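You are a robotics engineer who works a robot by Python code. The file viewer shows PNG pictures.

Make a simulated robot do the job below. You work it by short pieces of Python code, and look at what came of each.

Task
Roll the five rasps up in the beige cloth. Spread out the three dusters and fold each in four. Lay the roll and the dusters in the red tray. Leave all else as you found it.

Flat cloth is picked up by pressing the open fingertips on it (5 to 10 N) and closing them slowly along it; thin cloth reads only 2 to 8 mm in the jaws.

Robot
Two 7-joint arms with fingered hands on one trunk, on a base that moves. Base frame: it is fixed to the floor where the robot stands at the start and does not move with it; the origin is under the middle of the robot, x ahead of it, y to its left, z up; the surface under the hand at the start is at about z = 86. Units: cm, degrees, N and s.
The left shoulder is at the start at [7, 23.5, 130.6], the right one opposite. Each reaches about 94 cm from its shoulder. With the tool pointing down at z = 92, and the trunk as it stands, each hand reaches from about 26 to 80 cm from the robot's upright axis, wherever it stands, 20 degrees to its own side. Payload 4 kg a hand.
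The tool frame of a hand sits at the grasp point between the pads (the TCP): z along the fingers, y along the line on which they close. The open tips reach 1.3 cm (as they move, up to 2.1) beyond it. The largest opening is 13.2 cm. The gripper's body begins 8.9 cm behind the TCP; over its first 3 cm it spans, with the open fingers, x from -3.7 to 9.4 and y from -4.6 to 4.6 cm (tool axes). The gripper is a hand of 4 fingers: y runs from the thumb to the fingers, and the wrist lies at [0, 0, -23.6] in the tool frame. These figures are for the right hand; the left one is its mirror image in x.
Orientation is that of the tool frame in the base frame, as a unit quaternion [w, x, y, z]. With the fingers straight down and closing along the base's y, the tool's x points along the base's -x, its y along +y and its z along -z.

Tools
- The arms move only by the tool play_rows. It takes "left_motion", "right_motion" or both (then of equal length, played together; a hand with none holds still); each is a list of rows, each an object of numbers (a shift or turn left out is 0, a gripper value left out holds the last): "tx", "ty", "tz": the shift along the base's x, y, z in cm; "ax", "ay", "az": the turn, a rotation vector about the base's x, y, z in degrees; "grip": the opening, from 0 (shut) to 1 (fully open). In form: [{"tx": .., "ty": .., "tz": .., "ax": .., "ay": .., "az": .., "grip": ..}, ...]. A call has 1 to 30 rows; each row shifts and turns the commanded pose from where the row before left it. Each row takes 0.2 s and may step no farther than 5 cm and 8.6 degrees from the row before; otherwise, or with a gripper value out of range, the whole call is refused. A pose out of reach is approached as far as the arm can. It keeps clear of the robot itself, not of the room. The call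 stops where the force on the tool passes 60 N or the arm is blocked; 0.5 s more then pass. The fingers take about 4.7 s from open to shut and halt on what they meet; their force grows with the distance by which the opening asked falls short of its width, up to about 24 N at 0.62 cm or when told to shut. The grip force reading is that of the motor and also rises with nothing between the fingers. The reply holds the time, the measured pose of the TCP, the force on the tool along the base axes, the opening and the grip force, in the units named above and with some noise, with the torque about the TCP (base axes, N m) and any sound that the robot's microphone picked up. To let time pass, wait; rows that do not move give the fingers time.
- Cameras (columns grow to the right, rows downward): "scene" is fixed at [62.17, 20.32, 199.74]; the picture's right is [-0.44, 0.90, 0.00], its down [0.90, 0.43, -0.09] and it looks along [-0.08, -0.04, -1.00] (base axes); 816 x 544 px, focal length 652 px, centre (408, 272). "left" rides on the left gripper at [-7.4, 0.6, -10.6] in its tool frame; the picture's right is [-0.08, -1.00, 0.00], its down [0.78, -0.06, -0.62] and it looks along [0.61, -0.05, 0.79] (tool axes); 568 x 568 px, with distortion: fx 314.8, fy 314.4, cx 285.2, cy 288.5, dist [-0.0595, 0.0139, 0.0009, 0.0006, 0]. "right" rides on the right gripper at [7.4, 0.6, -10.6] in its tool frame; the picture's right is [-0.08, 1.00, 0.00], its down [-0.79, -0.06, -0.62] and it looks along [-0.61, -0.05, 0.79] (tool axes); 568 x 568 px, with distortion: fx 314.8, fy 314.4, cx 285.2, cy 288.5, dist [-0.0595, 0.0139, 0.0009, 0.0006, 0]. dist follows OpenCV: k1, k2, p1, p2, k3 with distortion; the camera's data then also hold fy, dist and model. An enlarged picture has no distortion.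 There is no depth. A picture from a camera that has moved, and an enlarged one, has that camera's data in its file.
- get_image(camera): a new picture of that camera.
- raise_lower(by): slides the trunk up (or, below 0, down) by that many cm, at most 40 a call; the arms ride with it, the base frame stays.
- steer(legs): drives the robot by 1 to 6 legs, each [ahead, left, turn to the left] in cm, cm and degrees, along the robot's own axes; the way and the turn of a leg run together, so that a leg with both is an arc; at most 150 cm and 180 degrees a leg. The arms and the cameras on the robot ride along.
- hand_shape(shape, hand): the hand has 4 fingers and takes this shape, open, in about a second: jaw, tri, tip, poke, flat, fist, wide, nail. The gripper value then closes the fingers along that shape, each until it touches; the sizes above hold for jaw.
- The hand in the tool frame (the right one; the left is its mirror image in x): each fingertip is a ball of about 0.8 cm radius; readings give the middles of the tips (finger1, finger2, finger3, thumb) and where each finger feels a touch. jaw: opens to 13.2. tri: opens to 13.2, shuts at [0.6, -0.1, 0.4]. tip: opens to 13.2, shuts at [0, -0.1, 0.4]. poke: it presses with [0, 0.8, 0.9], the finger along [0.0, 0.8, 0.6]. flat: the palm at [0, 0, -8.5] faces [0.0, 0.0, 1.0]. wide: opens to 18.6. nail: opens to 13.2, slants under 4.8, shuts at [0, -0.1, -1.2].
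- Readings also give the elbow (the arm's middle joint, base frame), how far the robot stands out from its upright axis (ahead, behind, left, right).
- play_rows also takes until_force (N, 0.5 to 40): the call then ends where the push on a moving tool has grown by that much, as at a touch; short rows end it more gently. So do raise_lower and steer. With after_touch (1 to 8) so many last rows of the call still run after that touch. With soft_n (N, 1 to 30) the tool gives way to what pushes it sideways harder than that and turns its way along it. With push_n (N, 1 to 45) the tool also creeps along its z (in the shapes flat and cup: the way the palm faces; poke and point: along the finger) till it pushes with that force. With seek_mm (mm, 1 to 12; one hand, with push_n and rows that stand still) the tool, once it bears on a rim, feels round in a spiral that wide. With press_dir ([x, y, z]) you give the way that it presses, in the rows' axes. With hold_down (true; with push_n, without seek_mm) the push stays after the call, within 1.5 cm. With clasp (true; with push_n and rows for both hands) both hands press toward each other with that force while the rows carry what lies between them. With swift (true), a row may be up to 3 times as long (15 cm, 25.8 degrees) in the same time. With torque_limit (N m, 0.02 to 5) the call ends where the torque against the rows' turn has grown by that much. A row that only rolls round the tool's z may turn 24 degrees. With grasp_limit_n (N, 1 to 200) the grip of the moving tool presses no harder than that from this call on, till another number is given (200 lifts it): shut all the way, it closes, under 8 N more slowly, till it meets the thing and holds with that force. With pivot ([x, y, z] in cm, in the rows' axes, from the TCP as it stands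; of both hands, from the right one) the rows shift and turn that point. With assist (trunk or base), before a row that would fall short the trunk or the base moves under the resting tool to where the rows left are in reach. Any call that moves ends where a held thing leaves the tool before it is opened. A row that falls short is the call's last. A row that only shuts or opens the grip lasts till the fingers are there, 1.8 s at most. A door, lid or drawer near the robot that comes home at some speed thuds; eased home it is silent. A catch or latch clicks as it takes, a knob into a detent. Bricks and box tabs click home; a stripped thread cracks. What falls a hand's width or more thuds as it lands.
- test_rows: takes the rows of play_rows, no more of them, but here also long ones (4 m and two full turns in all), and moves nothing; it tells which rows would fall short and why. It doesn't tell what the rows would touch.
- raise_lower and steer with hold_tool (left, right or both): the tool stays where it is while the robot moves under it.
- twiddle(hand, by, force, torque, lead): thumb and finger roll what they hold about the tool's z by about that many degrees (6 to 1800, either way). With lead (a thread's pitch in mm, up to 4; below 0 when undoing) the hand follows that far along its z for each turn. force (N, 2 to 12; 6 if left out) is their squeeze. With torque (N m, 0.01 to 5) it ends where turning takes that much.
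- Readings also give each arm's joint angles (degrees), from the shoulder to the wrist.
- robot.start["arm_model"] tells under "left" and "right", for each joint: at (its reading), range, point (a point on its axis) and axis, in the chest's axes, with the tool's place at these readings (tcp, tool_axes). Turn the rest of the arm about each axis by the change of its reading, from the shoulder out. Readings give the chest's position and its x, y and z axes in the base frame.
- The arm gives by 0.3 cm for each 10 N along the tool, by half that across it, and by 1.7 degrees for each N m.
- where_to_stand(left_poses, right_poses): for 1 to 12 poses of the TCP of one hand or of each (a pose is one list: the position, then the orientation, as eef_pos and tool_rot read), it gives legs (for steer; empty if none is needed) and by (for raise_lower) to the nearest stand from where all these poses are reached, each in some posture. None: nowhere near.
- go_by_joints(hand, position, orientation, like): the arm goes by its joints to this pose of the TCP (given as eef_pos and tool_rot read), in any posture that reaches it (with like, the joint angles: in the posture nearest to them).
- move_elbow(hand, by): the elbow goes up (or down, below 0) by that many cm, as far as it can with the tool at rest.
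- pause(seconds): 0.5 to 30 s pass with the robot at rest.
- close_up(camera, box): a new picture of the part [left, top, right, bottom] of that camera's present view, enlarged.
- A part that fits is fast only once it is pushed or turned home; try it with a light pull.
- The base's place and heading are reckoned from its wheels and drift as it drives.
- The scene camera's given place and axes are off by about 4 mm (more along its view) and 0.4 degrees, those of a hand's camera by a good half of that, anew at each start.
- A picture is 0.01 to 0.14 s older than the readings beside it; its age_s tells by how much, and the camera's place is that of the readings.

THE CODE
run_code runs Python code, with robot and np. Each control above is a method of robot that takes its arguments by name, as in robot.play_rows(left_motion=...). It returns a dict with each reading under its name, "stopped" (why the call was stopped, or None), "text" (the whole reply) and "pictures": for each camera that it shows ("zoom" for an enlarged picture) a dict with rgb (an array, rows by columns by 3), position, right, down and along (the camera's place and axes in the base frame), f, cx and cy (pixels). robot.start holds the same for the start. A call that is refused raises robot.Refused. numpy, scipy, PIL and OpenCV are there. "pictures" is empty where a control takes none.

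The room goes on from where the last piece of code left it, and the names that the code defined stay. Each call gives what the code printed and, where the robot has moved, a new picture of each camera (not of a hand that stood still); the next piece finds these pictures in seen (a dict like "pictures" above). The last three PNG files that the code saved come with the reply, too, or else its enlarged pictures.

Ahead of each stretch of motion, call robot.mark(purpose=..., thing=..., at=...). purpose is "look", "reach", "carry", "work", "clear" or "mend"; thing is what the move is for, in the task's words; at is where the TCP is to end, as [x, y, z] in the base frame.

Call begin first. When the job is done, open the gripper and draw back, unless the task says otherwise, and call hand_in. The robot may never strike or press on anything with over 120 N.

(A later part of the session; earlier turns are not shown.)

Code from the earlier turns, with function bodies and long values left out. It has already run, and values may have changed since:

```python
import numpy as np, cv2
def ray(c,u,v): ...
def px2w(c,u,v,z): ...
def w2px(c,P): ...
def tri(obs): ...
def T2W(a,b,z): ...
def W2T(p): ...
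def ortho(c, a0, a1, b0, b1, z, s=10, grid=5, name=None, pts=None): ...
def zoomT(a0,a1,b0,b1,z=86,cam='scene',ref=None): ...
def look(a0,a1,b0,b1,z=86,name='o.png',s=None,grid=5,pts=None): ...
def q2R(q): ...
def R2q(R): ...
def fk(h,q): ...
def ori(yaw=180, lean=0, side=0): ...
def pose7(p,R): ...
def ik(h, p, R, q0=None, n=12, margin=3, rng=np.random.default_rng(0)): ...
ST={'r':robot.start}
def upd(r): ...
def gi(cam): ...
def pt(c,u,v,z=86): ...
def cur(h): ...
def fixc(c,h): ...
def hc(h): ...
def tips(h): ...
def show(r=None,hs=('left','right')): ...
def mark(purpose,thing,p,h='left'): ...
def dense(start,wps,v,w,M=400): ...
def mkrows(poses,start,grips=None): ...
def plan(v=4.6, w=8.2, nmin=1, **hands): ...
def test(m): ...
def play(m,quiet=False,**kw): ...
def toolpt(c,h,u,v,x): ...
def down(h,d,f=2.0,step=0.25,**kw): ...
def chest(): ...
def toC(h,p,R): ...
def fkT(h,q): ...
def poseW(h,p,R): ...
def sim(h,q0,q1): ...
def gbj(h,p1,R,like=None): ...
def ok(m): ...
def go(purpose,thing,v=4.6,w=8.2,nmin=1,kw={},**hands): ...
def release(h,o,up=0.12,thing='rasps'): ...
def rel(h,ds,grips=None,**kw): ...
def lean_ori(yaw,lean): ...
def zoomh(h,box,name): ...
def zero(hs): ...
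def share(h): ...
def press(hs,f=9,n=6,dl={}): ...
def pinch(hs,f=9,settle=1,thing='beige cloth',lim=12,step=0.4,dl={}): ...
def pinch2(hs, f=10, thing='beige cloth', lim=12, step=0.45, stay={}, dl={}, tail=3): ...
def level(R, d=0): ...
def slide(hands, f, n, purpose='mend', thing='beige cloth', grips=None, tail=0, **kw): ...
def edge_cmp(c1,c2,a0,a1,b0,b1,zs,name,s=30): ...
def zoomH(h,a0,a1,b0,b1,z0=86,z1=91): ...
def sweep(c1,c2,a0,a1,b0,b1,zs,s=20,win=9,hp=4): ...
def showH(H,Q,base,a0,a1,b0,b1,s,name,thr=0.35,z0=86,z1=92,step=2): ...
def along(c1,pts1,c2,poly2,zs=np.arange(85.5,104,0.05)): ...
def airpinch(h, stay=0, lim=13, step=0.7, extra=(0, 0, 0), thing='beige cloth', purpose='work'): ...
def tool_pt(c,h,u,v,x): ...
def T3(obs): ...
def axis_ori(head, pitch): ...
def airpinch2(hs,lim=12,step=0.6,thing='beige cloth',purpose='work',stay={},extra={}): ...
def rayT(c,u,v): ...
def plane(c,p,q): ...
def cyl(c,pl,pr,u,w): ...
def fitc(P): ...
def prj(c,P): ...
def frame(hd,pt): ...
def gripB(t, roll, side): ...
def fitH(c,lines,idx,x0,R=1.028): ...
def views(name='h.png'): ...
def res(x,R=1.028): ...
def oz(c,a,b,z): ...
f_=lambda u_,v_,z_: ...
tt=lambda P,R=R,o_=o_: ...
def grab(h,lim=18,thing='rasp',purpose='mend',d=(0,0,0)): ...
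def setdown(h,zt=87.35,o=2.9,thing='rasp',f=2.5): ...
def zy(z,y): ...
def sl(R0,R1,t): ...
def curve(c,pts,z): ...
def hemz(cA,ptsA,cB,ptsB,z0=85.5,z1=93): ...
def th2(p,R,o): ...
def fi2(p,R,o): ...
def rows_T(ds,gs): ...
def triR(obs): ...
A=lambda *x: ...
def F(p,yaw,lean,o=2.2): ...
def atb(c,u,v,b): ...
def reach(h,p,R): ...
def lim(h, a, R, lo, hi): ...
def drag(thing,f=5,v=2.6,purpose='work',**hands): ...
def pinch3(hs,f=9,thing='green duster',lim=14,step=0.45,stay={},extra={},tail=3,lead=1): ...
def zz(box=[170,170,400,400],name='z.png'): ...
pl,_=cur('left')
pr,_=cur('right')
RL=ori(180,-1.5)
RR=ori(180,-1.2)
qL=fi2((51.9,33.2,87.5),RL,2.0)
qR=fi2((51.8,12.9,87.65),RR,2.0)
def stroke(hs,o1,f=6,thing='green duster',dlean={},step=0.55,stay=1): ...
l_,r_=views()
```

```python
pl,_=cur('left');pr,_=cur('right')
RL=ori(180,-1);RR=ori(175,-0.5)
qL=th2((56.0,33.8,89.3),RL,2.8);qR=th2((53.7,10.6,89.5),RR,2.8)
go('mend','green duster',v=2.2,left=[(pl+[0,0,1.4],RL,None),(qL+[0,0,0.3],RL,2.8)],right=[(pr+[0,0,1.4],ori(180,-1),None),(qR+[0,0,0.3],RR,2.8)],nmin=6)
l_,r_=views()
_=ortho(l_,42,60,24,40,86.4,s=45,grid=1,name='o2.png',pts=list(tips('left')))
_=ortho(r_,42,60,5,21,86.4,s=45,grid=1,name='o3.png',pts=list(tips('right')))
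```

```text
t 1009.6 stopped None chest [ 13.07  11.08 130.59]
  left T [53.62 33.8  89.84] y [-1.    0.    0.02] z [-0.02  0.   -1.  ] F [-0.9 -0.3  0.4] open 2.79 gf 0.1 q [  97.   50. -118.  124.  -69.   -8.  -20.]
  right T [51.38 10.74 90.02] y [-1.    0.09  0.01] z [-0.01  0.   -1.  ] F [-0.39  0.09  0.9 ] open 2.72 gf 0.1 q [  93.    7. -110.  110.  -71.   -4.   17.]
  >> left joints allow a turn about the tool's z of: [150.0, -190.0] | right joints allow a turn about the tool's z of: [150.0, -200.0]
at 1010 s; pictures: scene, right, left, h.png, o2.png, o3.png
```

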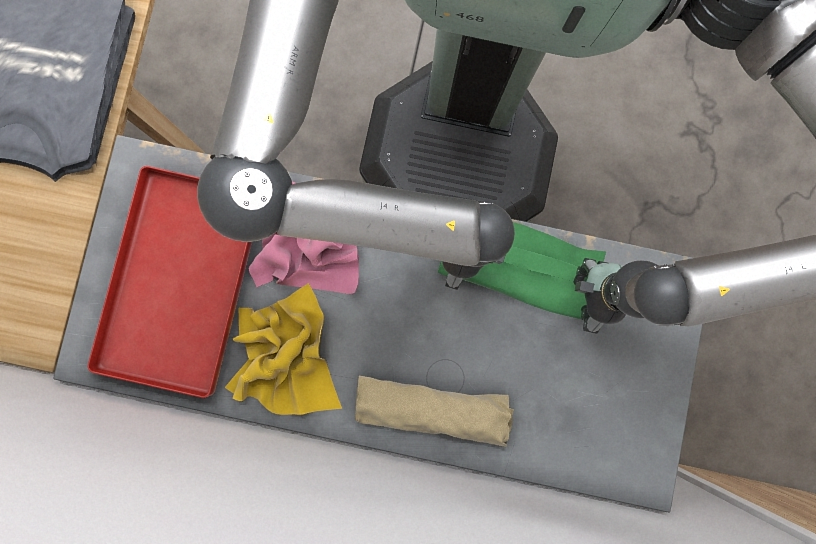

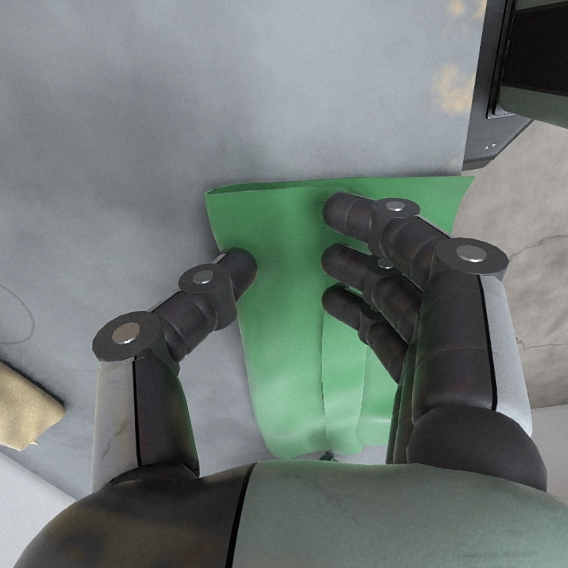

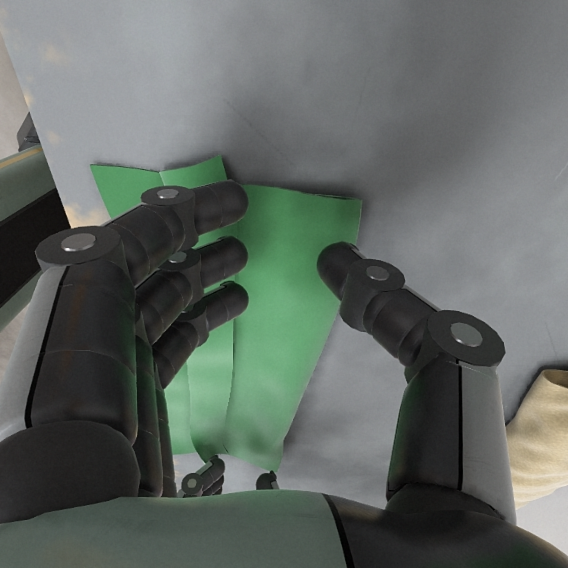

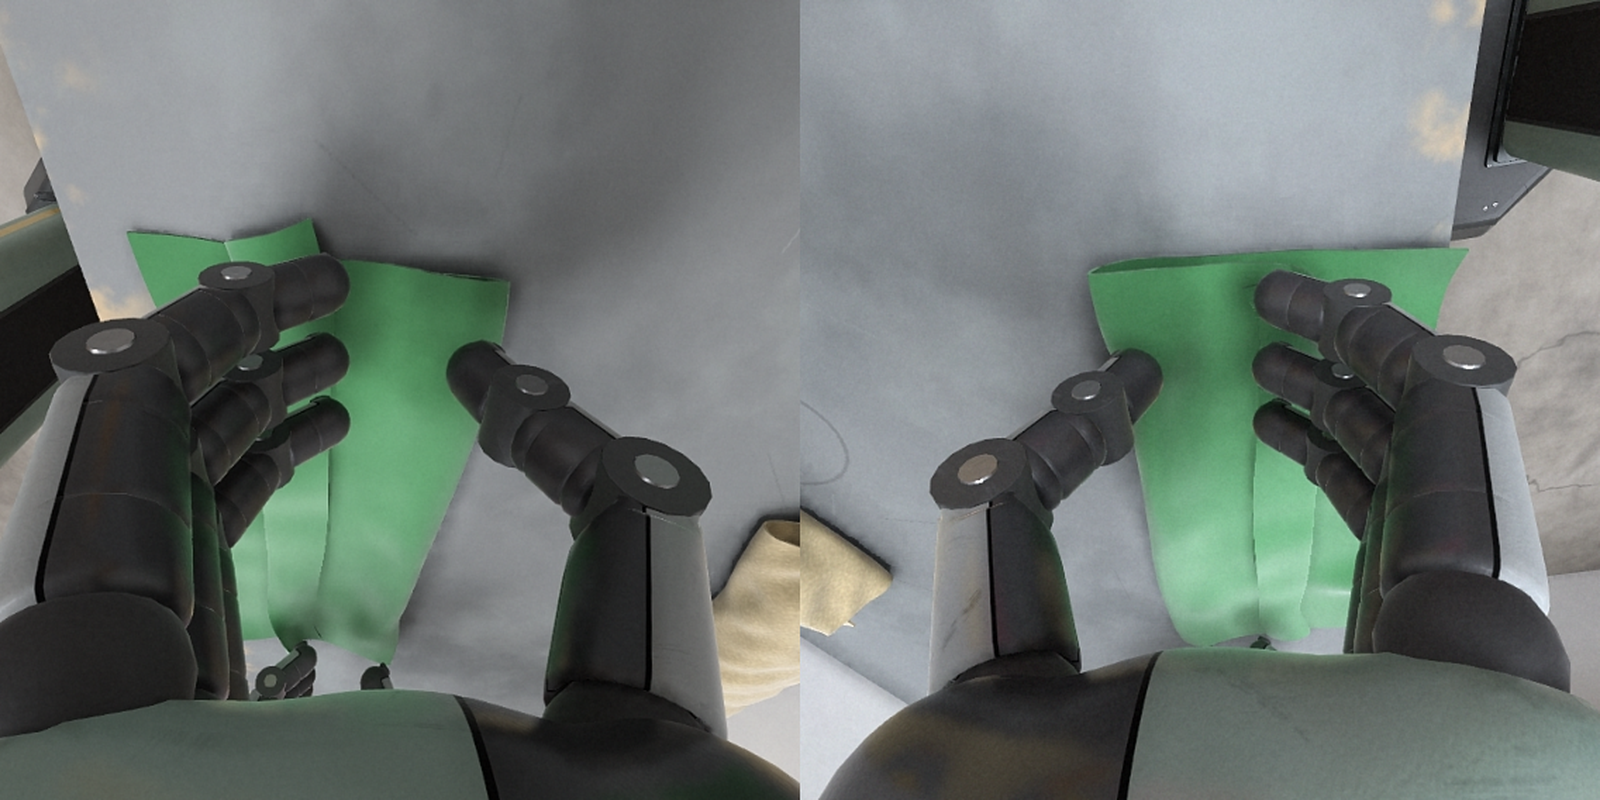

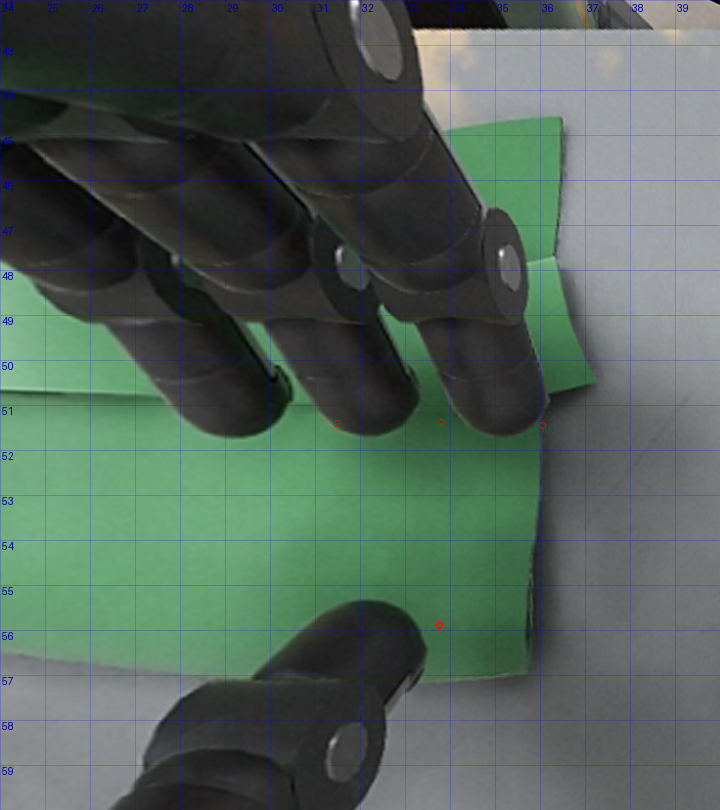

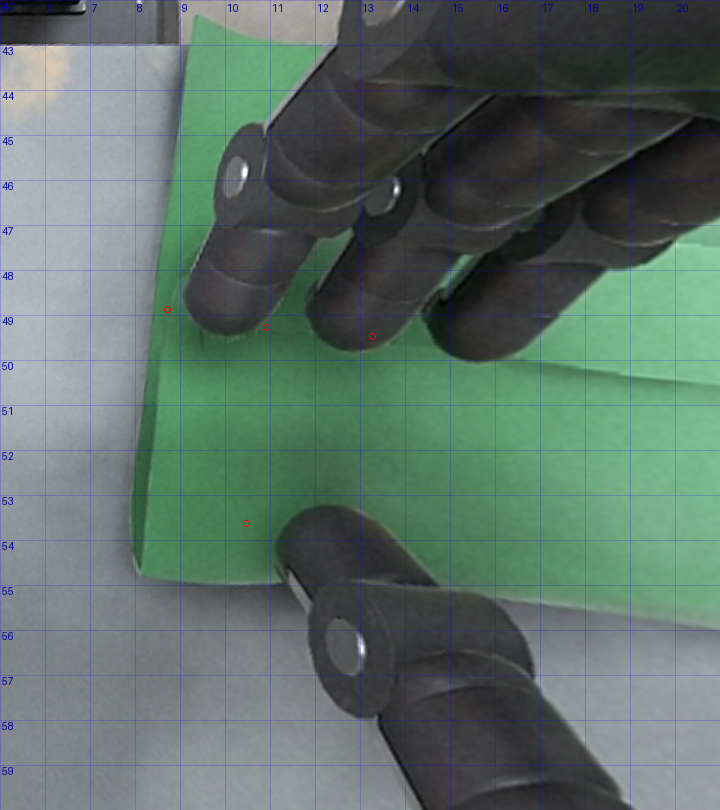

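```python
pl,_=cur('left');pr,_=cur('right')
go('mend','green duster',v=2,left=[(A(pl[0]+0.65,pl[1]-0.1,87.75),ori(180,-1),2.8)],right=[(A(pr[0]+1.1,pr[1]-0.2,87.95),ori(177,-0.3),2.7)],nmin=3)
zero(['left','right']);mark('mend','green duster',cur('right')[0],'right')
press(['left','right'],f=9,n=5)
lz,rz=zz(name='z0.png')
pinch3(['left','right'],f=9,lim=14,stay={'left':1,'right':1},step=0.4)
lz,rz=zz()
```

```text
t 1010.6 stopped None chest [ 13.09  11.09 130.59]
  left T [54.25 33.69 87.72] y [-1.    0.    0.02] z [-0.02  0.   -1.  ] F [-0.26 -0.24  0.2 ] open 2.79 gf 0.2 q [  94.   49. -118.  120.  -67.  -10.  -22.]
  right T [52.42 10.63 87.91] y [-1.    0.05  0.01] z [-0.01 -0.   -1.  ] F [-0.75 -0.13  1.4 ] open 2.7 gf 0.1 q [  91.    7. -112.  107.  -69.   -5.   12.]
  >> left joints allow a turn about the tool's z of: [150.0, -190.0] | right joints allow a turn about the tool's z of: [160.0, -200.0]
left thumb share,F,x (0.59, 8.2, -0.0) z 87.45 tips z [0.53 0.44 0.51 0.23] [0.04, -0.05, 0.0] None
right thumb share,F,x (0.11, 10.0, -0.4) z 87.53 tips z [0.51 0.49 0.46 0.37] [0.02, 0.05, 0.03] None
t 1014.2 stopped None chest [ 12.8   11.01 130.61]
  left T [55.34 33.62 87.26] y [-1.    0.    0.02] z [-0.02 -0.   -1.  ] F [-2.91 -0.12 12.8 ] open 0.99 gf 14.1 q [  93.   48. -118.  117.  -66.   -9.  -24.]
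  right T [53.52 10.59 87.36] y [-1.    0.05  0.01] z [-0.01 -0.   -1.  ] F [-2.74 -0.26 11.2 ] open 0.97 gf 13.9 q [  90.    7. -112.  104.  -68.   -4.    9.]
  >> left_mean force: [-2.5, -0.92, 11.1] | right_mean force: [-2.86, -0.44, 9.77] | left joints allow a turn about the tool's z of: [150.0, -200.0] | right joints allow a turn about the tool's z of: [160.0, -200.0]
left [[-2.34, 0.59, 0.25], [-0.04, 1.37, 0.36], [2.24, 0.77, 0.3], [-0.01, -0.64, 0.03]]
right [[2.32, 0.61, 0.22], [0.01, 1.2, 0.33], [-2.3, 0.84, 0.27], [-0.07, -0.54, -0.18]]
at 1014 s; pictures: scene, right, left, z0.png, z.png
```

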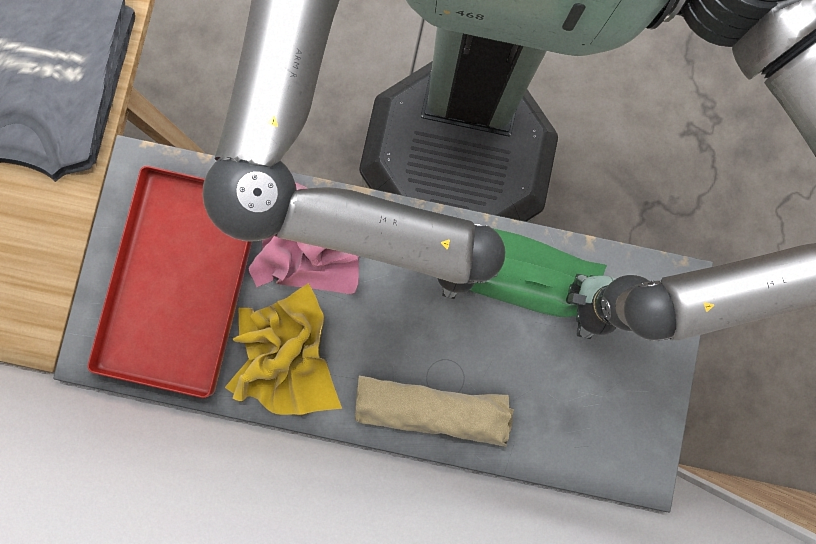

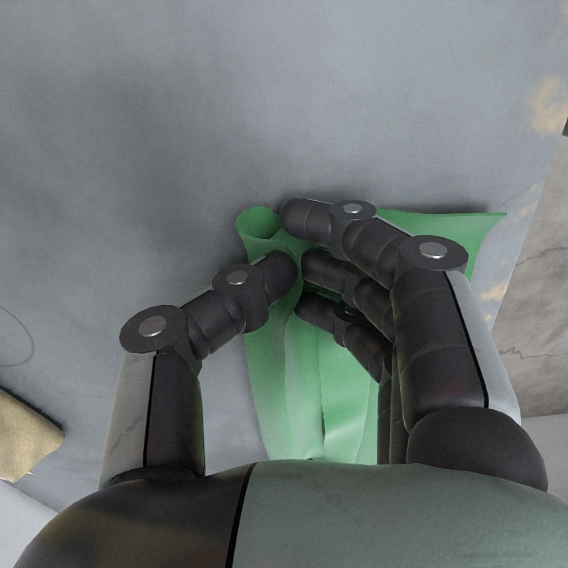

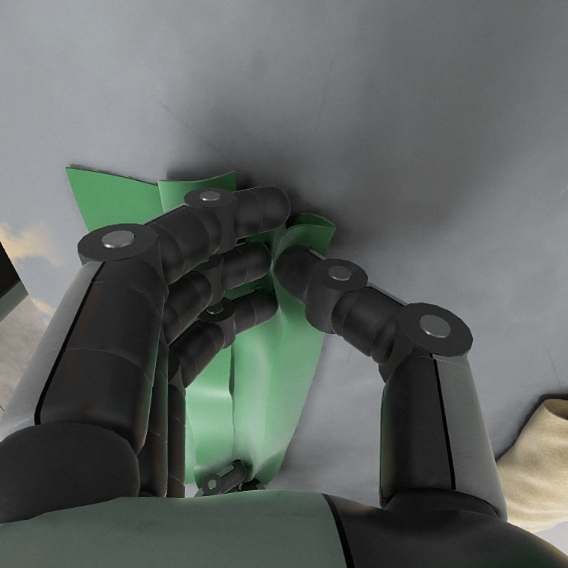

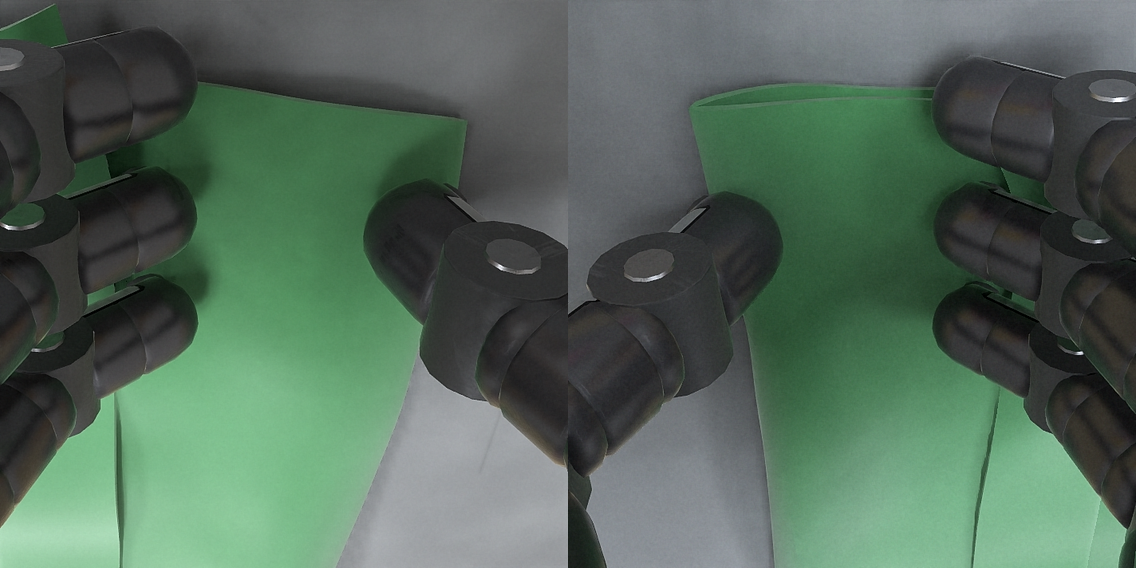

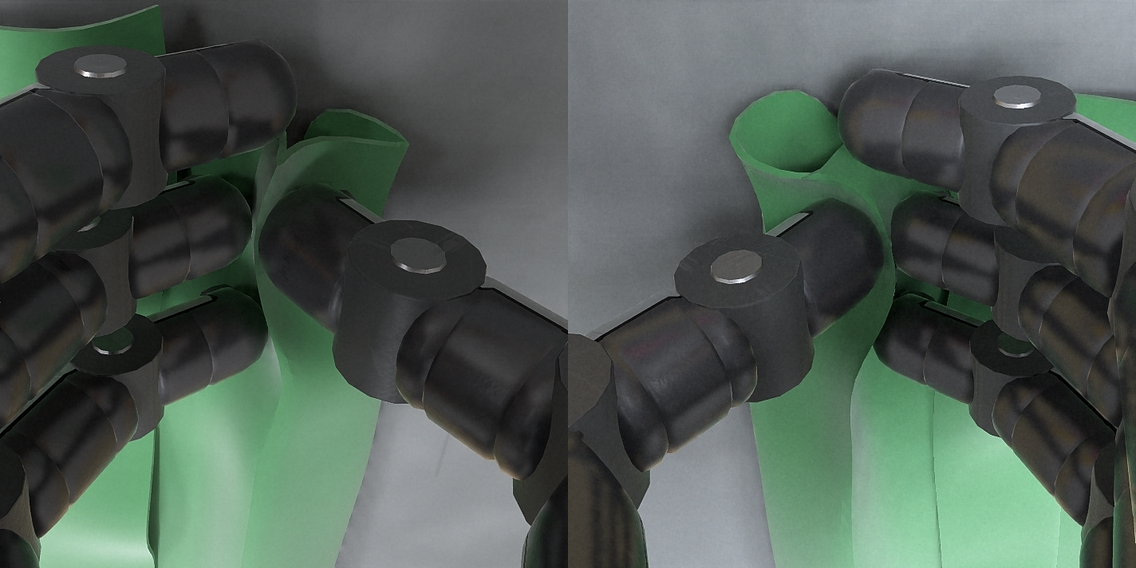

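```python
go('mend','green duster',v=2.5,left=[(A(54.6,33.6,90.5),ori(180),None),(A(51.5,33.6,96),ori(180),None),(A(48.5,33.6,99.5),ori(180),None)],right=[(A(53.0,10.7,90.6),ori(178),None),(A(50.8,10.8,96.1),ori(180),None),(A(48.5,10.8,99.6),ori(180),None)])
l_,r_=views()
```

```text
t 1016.3 stopped None chest [ 12.98  11.05 130.67]
  left T [48.64 33.71 99.07] y [-1. -0. -0.] z [ 0.    0.01 -1.  ] F [-0.39 -0.32  0.  ] open 0.51 gf 13.8 q [ 115.   54. -120.  141.  -73.    2.   -7.]
  right T [48.67 10.69 99.3 ] y [-1.    0.   -0.01] z [ 0.01  0.   -1.  ] F [-0.59  0.97  0.4 ] open 0.03 gf 13.4 q [ 108.    7. -106.  121.  -69.    8.   24.]
  >> left joints allow a turn about the tool's z of: [160.0, -180.0] | right joints allow a turn about the tool's z of: [150.0, -200.0]
at 1017 s; pictures: scene, right, left, h.png
```

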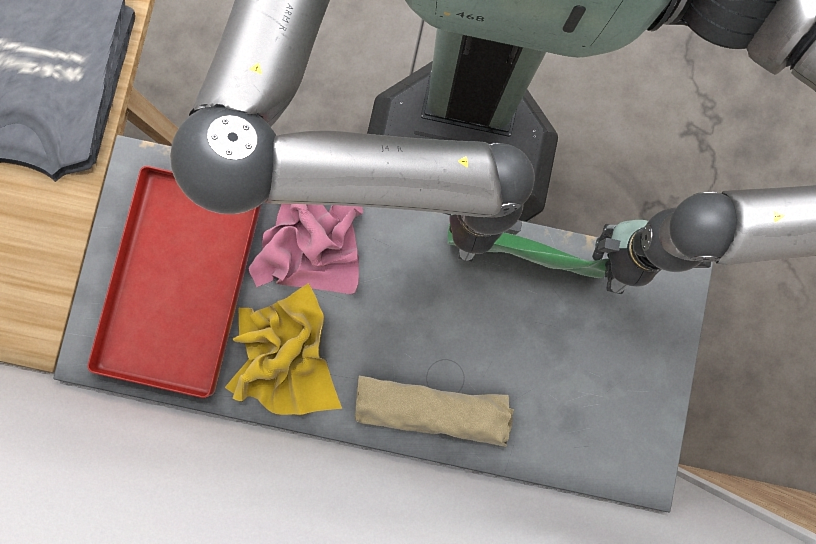

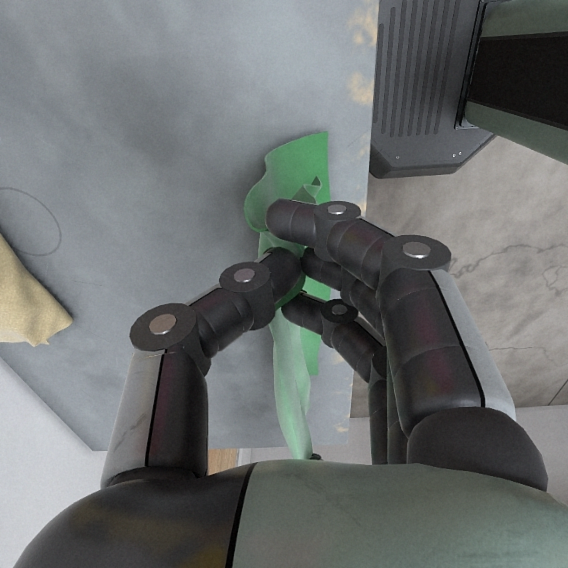

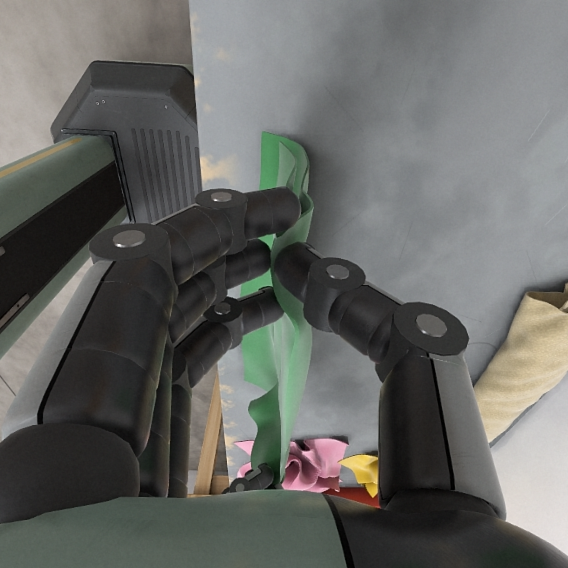

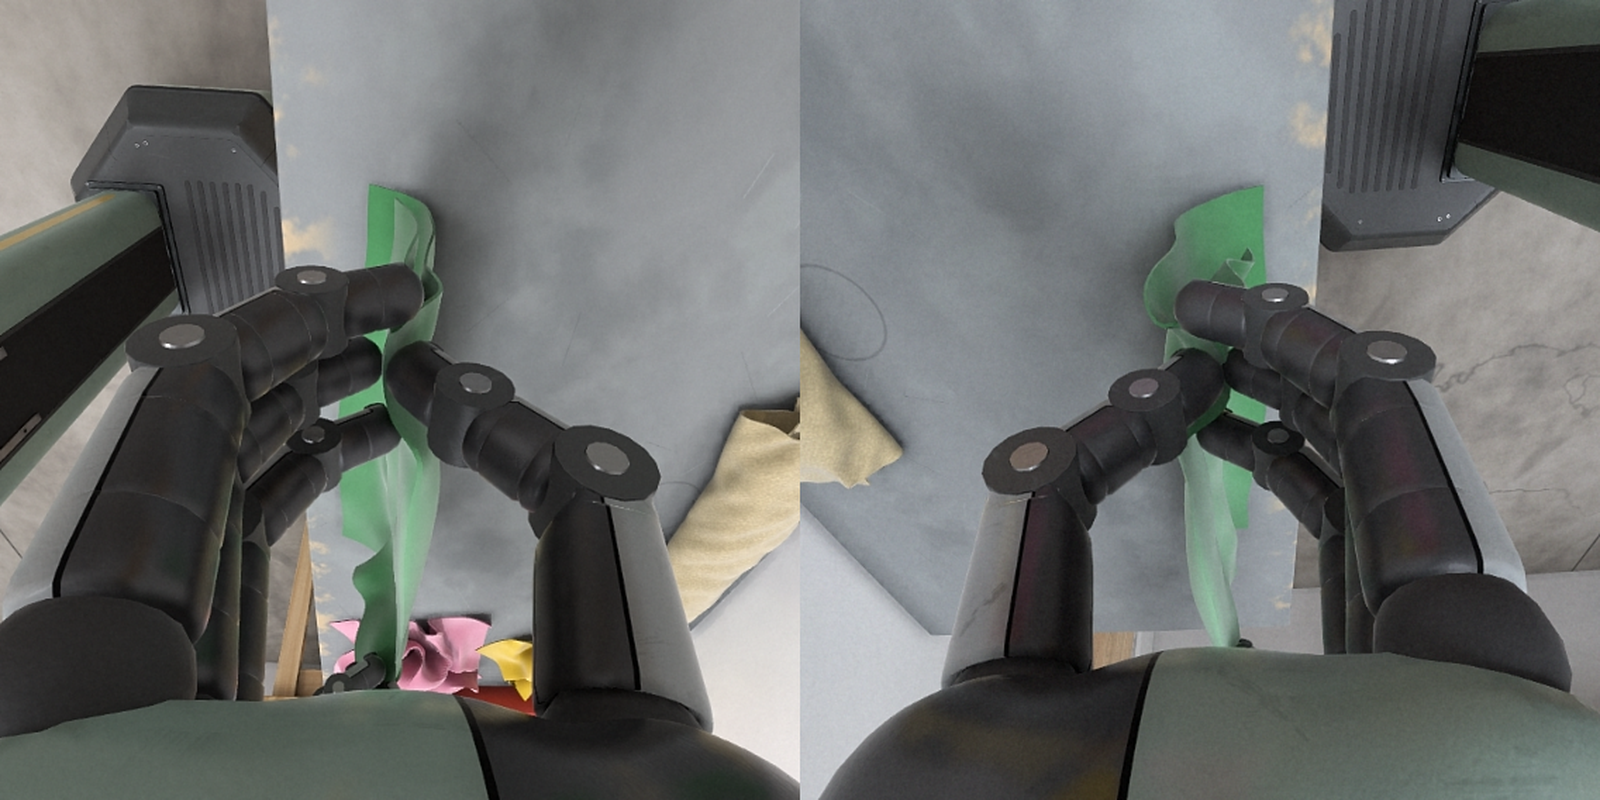

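```python
lz,rz=zz([215,105,365,255],'z.png')
lz2,rz2=zz([200,310,380,490],'z2.png')
c1,o=look(41,56,4,42,z=92,name='o1.png',grid=2)
```

```text
at 1017 s; pictures: z.png, z2.png, o1.png
```

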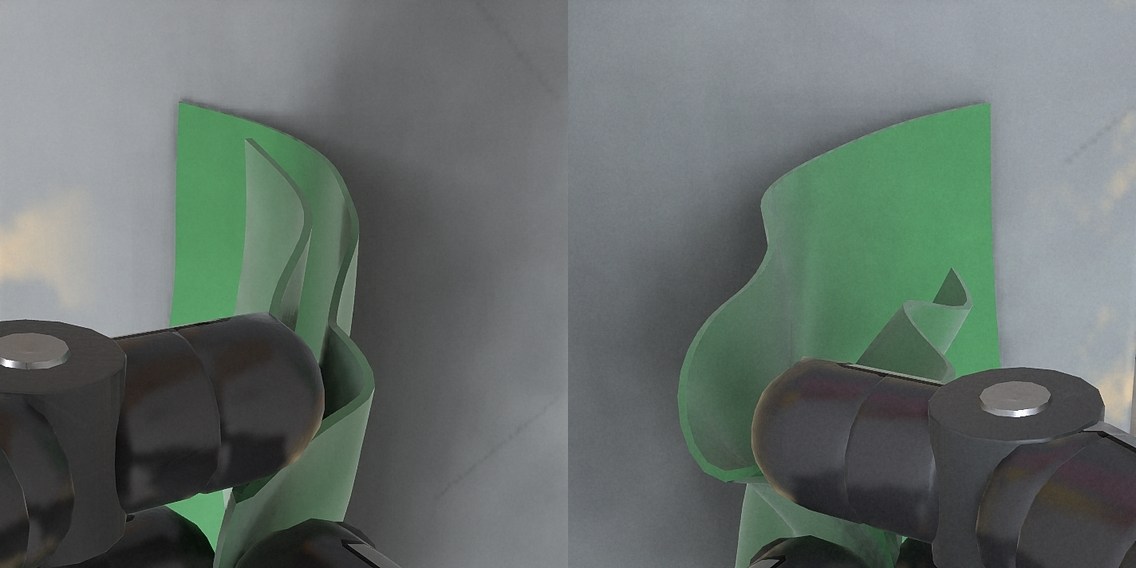

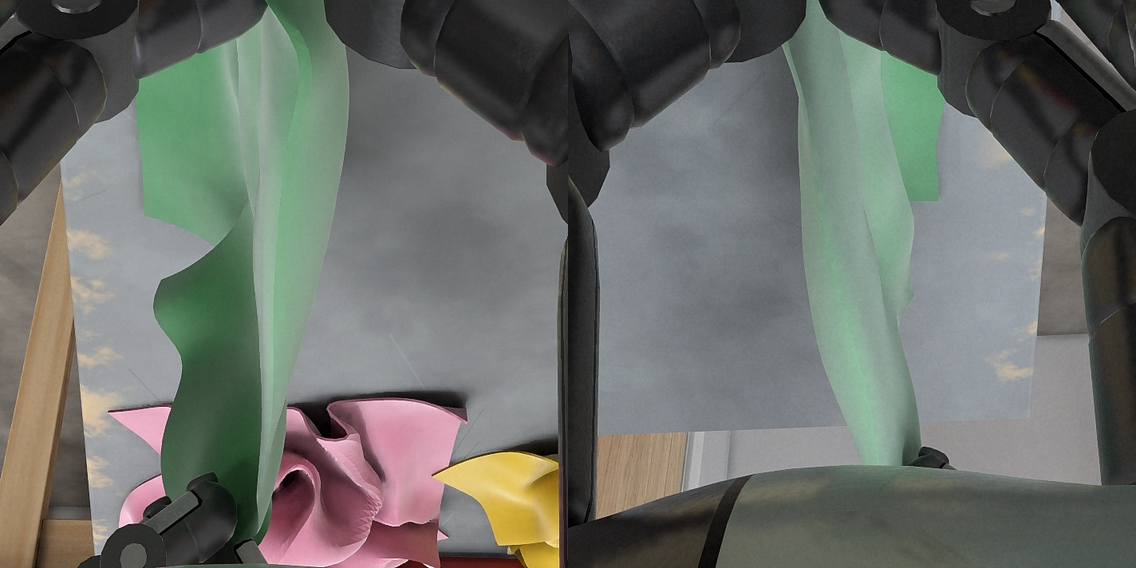

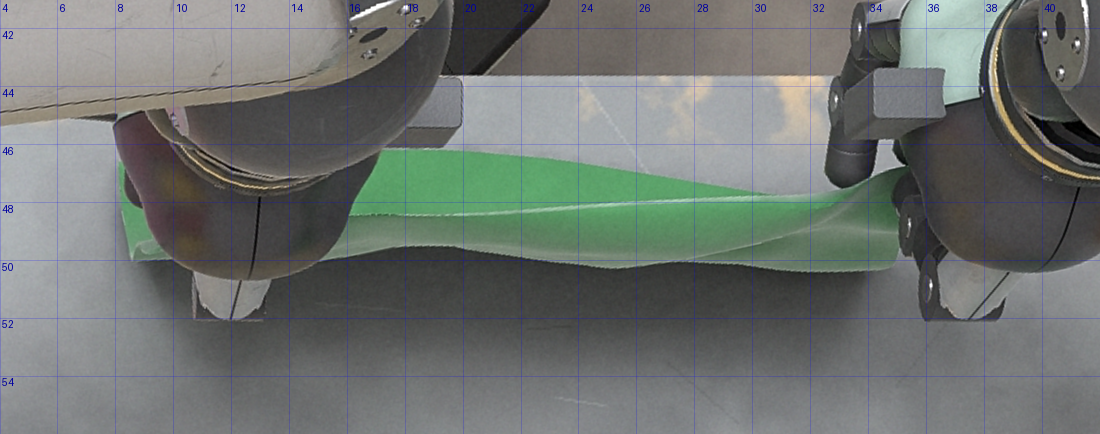

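```python
print('bottom L',W2T(px2w(lz,180,100,86.1)).round(2),'R',W2T(px2w(rz,422,103,86.1)).round(2))
print('bottom R by left cam',W2T(px2w(lz2,143,214,86.1)).round(2),'bottom L by right cam',W2T(px2w(rz2,369,200,86.1)).round(2))
for b in (35,35.8,36.5): print('top L',atb(lz,249,138,b))
for b in (8.3,9,9.7): print('top R',atb(rz,385,268,b))
print('top R tri',T3([(rz,385,268),(lz2,158,280)]),T3([(rz,403,300),(lz2,158,280)]))
print('top L tri',T3([(lz,249,138),(rz2,345,235)]))
```

```text
bottom L [46.84 36.42 86.1 ] R [45.61  8.14 86.1 ]
bottom R by left cam [45.67  8.3  86.1 ] bottom L by right cam [46.73 35.51 86.1 ]
top L [48.18 35.   82.09]
top L [48.16 35.8  85.76]
top L [48.14 36.5  88.97]
top R [46.93  8.3  94.66]
top R [46.79  9.   92.53]
top R [46.64  9.7  90.41]
top R tri (array([46.6 ,  9.85, 89.97]), [0.01, 0.01]) (array([46.47, 10.31, 90.27]), [0.14, 0.14])
top L tri (array([47.96, 36.12, 87.25]), [0.19, 0.19])
at 1017 s; pictures: none, as the robot has not moved
```

```python
Rl=ori(180)
go('mend','green duster',v=1.6,left=[(A(47.6,33.65,97.3),Rl,None),(A(49,33.65,95.4),Rl,None),(A(52.3,33.65,92.2),Rl,None),(A(56.1,33.65,88.3),Rl,None)],
   right=[(A(47.0,10.65,96.9),Rl,None),(A(47.9,10.6,95.1),Rl,None),(A(50.8,10.6,92.2),Rl,None),(A(54.1,10.6,88.5),Rl,None)])
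l_,r_=views()
c1,o=look(41,64,4,42,z=86.4,name='o1.png',grid=1)
```

```text
t 1020.3 stopped None chest [ 13.09  11.07 130.68]
  left T [56.11 33.63 88.31] y [-1. -0. -0.] z [ 0.   -0.01 -1.  ] F [-0.69 -1.58  0.4 ] open 0.51 gf 13.9 q [  99.   46. -124.  118.  -62.   -7.  -22.]
  right T [54.04 10.65 88.47] y [-1.   -0.01  0.  ] z [-0. -0. -1.] F [-0.45  1.55  1.1 ] open 0.0 gf 13.9 q [  96.    5. -117.  105.  -63.   -0.    9.]
  >> left joints allow a turn about the tool's z of: [150.0, -200.0] | right joints allow a turn about the tool's z of: [170.0, -190.0]
at 1020 s; pictures: scene, right, left, h.png, o1.png
```

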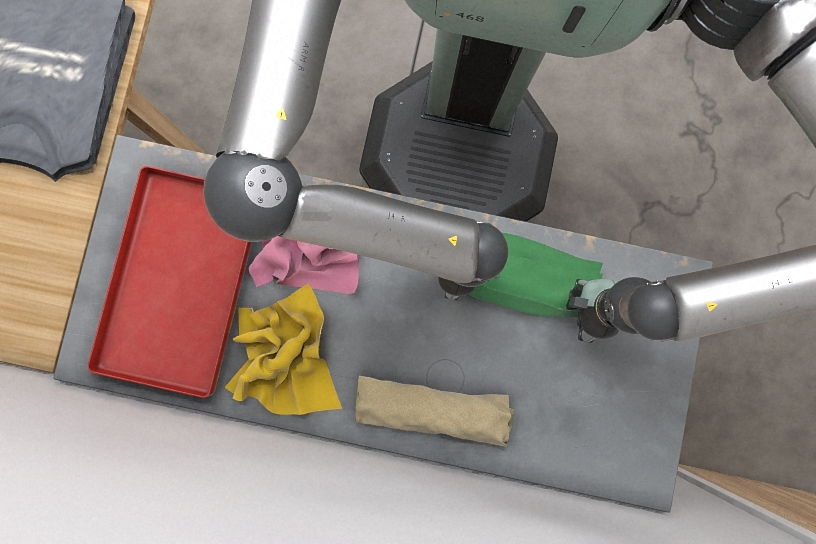

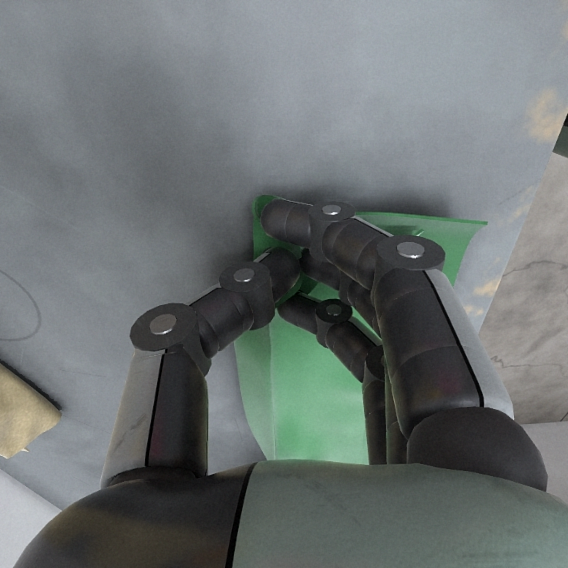

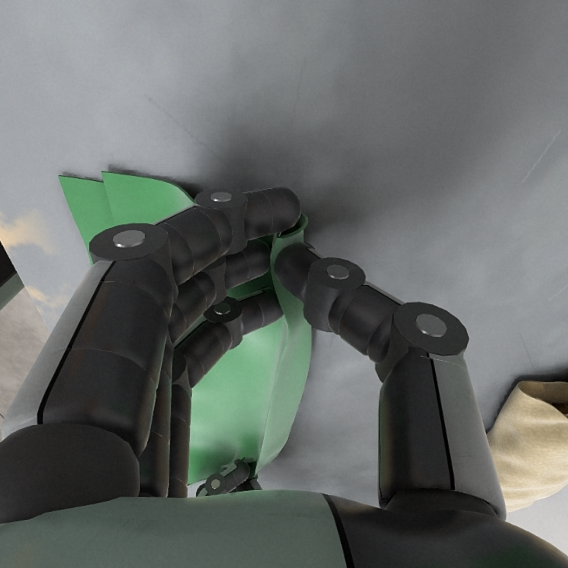

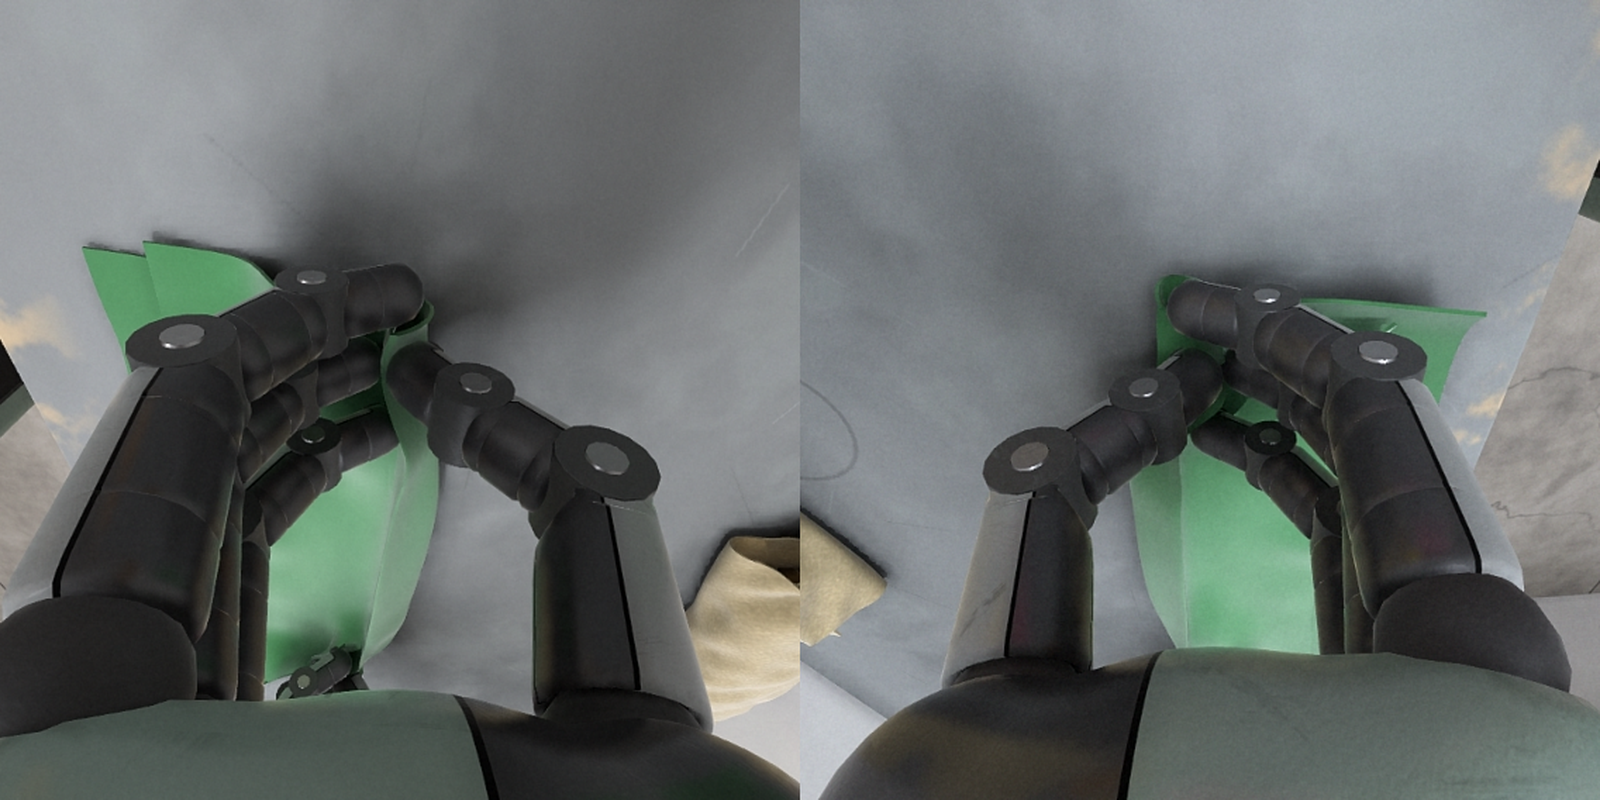

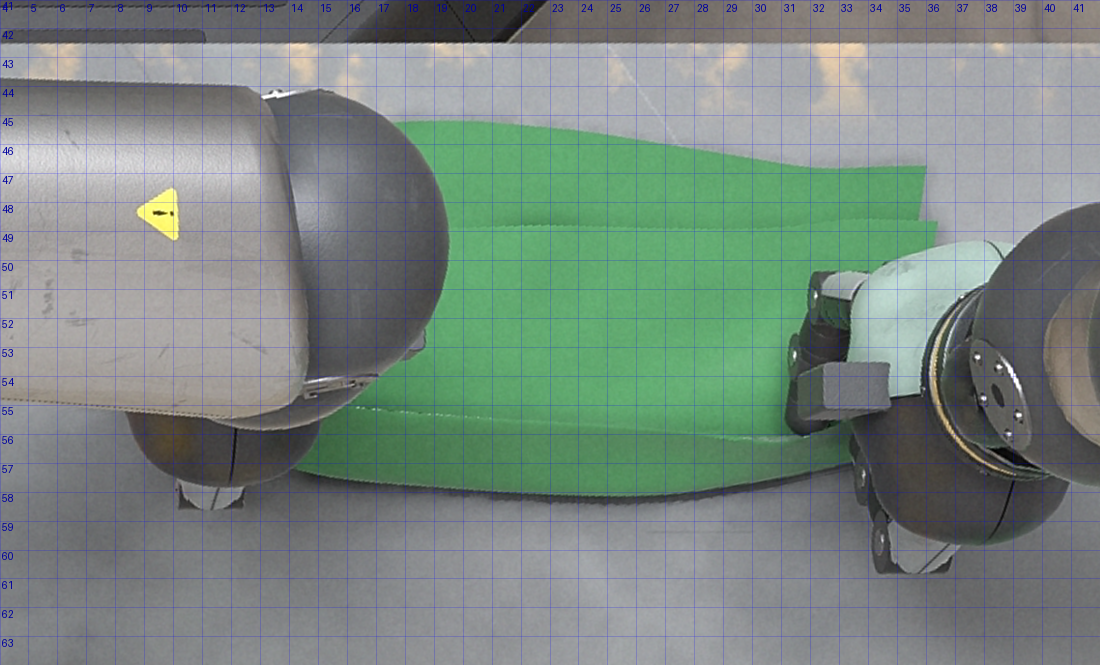

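```python
go('mend','green duster',v=2.2,left=[(A(52.3,33.6,92.4),Rl,None),(A(48,33.6,96.9),Rl,None),(A(45.4,33.55,97.3),Rl,None)],
   right=[(A(50.6,10.7,92.4),Rl,None),(A(46.5,10.7,96.6),Rl,None),(A(43.8,10.75,96.9),Rl,None)])
lz,rz=zz([200,105,400,305],'z.png')
go('mend','green duster',v=1.6,left=[(A(46.7,33.55,95.4),Rl,None),(A(50.0,33.55,92.2),Rl,None),(A(53.5,33.55,88.3),Rl,None)],
   right=[(A(44.7,10.7,95.1),Rl,None),(A(47.6,10.7,92.2),Rl,None),(A(50.8,10.7,88.5),Rl,None)])
l_,r_=views()
c1,o=look(41,64,4,42,z=86.4,name='o1.png',grid=1)
```

```text
TEST 9 left hand would fall short: row 9 (row 9: joint 4 at its end (1 is at the shoulder); short by 0.7 cm and 0.0 degrees; the last pose is in reach with the trunk moved by 5.0 cm; with assist the robot looks for a place from which the rows are in reach)
left fingertips at the last pose, as now bent (base frame): [[34.4, 46.7, 97.2], [34.0, 44.2, 96.8], [35.3, 42.2, 97.0], [35.8, 44.7, 97.2]]
right fingertips at the last pose, as now bent (base frame): [[40.0, 20.3, 97.0], [38.2, 22.3, 96.5], [38.7, 24.7, 96.9], [39.8, 22.6, 97.0]]
Traceback (most recent call last):
  File "code391", line 1, in <module>
    go('mend','green duster',v=2.2,left=[(A(52.3,33.6,92.4),Rl,None),(A(48,33.6,96.9),Rl,None),(A(45.4,33.55,97.3),Rl,None)],
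    ~~^^^^^^^^^^^^^^^^^^^^^^^^^^^^^^^^^^^^^^^^^^^^^^^^^^^^^^^^^^^^^^^^^^^^^^^^^^^^^^^^^^^^^^^^^^^^^^^^^^^^^^^^^^^^^^^^^^^^^^^
  File "code22", line 21, in go
    if not ok(m): raise RuntimeError('not in reach')
                  ^^^^^^^^^^^^^^^^^^^^^^^^^^^^^^^^^^
RuntimeError: not in reach
at 1020 s; pictures: scene
```

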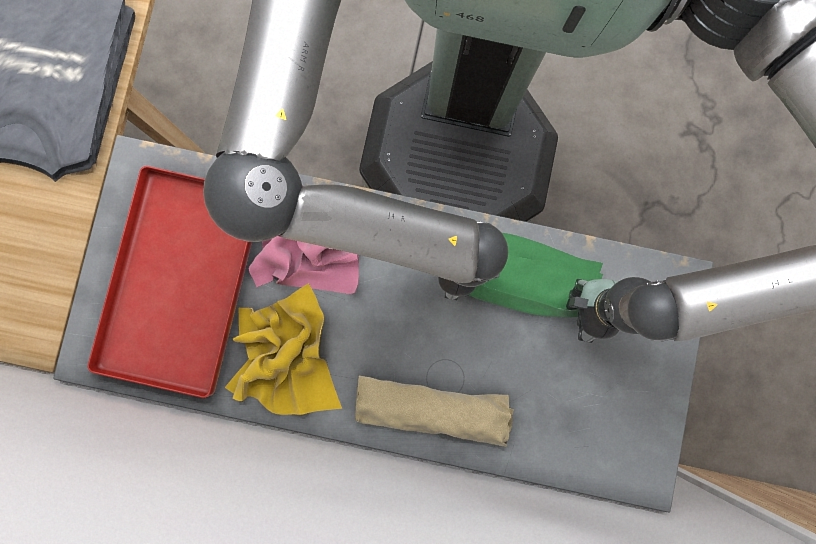

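```python
R6=ori(180,-6)
go('mend','green duster',v=2.2,left=[(A(52.3,33.6,92.4),ori(180,-2),None),(A(48,33.6,96.9),R6,None),(A(45.4,33.55,97.3),R6,None)],
   right=[(A(50.6,10.7,92.4),ori(180,-2),None),(A(46.5,10.7,96.6),R6,None),(A(43.8,10.75,96.9),R6,None)])
lz,rz=zz([200,105,400,305],'z.png')
go('mend','green duster',v=1.6,left=[(A(46.7,33.55,95.4),ori(180,-5),None),(A(50.0,33.55,92.2),ori(180,-3),None),(A(53.5,33.55,88.3),Rl,None)],
   right=[(A(44.7,10.7,95.1),ori(180,-5),None),(A(47.6,10.7,92.2),ori(180,-3),None),(A(50.8,10.7,88.5),Rl,None)])
l_,r_=views()
c1,o=look(41,64,4,42,z=86.4,name='o1.png',grid=1)
```

```text
t 1022.7 stopped None chest [ 13.01  11.11 130.57]
  left T [45.39 33.65 97.36] y [-0.99 -0.    0.11] z [-0.11  0.01 -0.99] F [-0.39 -0.32  0.1 ] open 0.49 gf 13.8 q [ 111.   54. -120.  141.  -74.    4.   -6.]
  right T [43.79 10.84 96.94] y [-0.99 -0.    0.1 ] z [-0.1   0.   -0.99] F [-0.68  0.58  0.7 ] open 0.0 gf 14.0 q [ 104.    6. -106.  124.  -68.    8.   27.]
  >> left joints allow a turn about the tool's z of: [160.0, -180.0] | right joints allow a turn about the tool's z of: [140.0, -200.0]
t 1025.6 stopped None chest [ 13.03  11.09 130.69]
  left T [53.48 33.44 88.25] y [-1.  0.  0.] z [-0.  0. -1.] F [-0.5  -1.22  0.4 ] open 0.49 gf 14.1 q [  99.   48. -124.  123.  -63.  -10.  -19.]
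  right T [50.82 10.63 88.52] y [-1. -0.  0.] z [-0.   -0.01 -1.  ] F [-0.57  1.48  2.2 ] open 0.0 gf 14.4 q [  96.    4. -116.  111.  -64.   -3.   14.]
  >> left joints allow a turn about the tool's z of: [150.0, -190.0] | right joints allow a turn about the tool's z of: [160.0, -200.0]
at 1026 s; pictures: scene, right, left, z.png, h.png, o1.png
```

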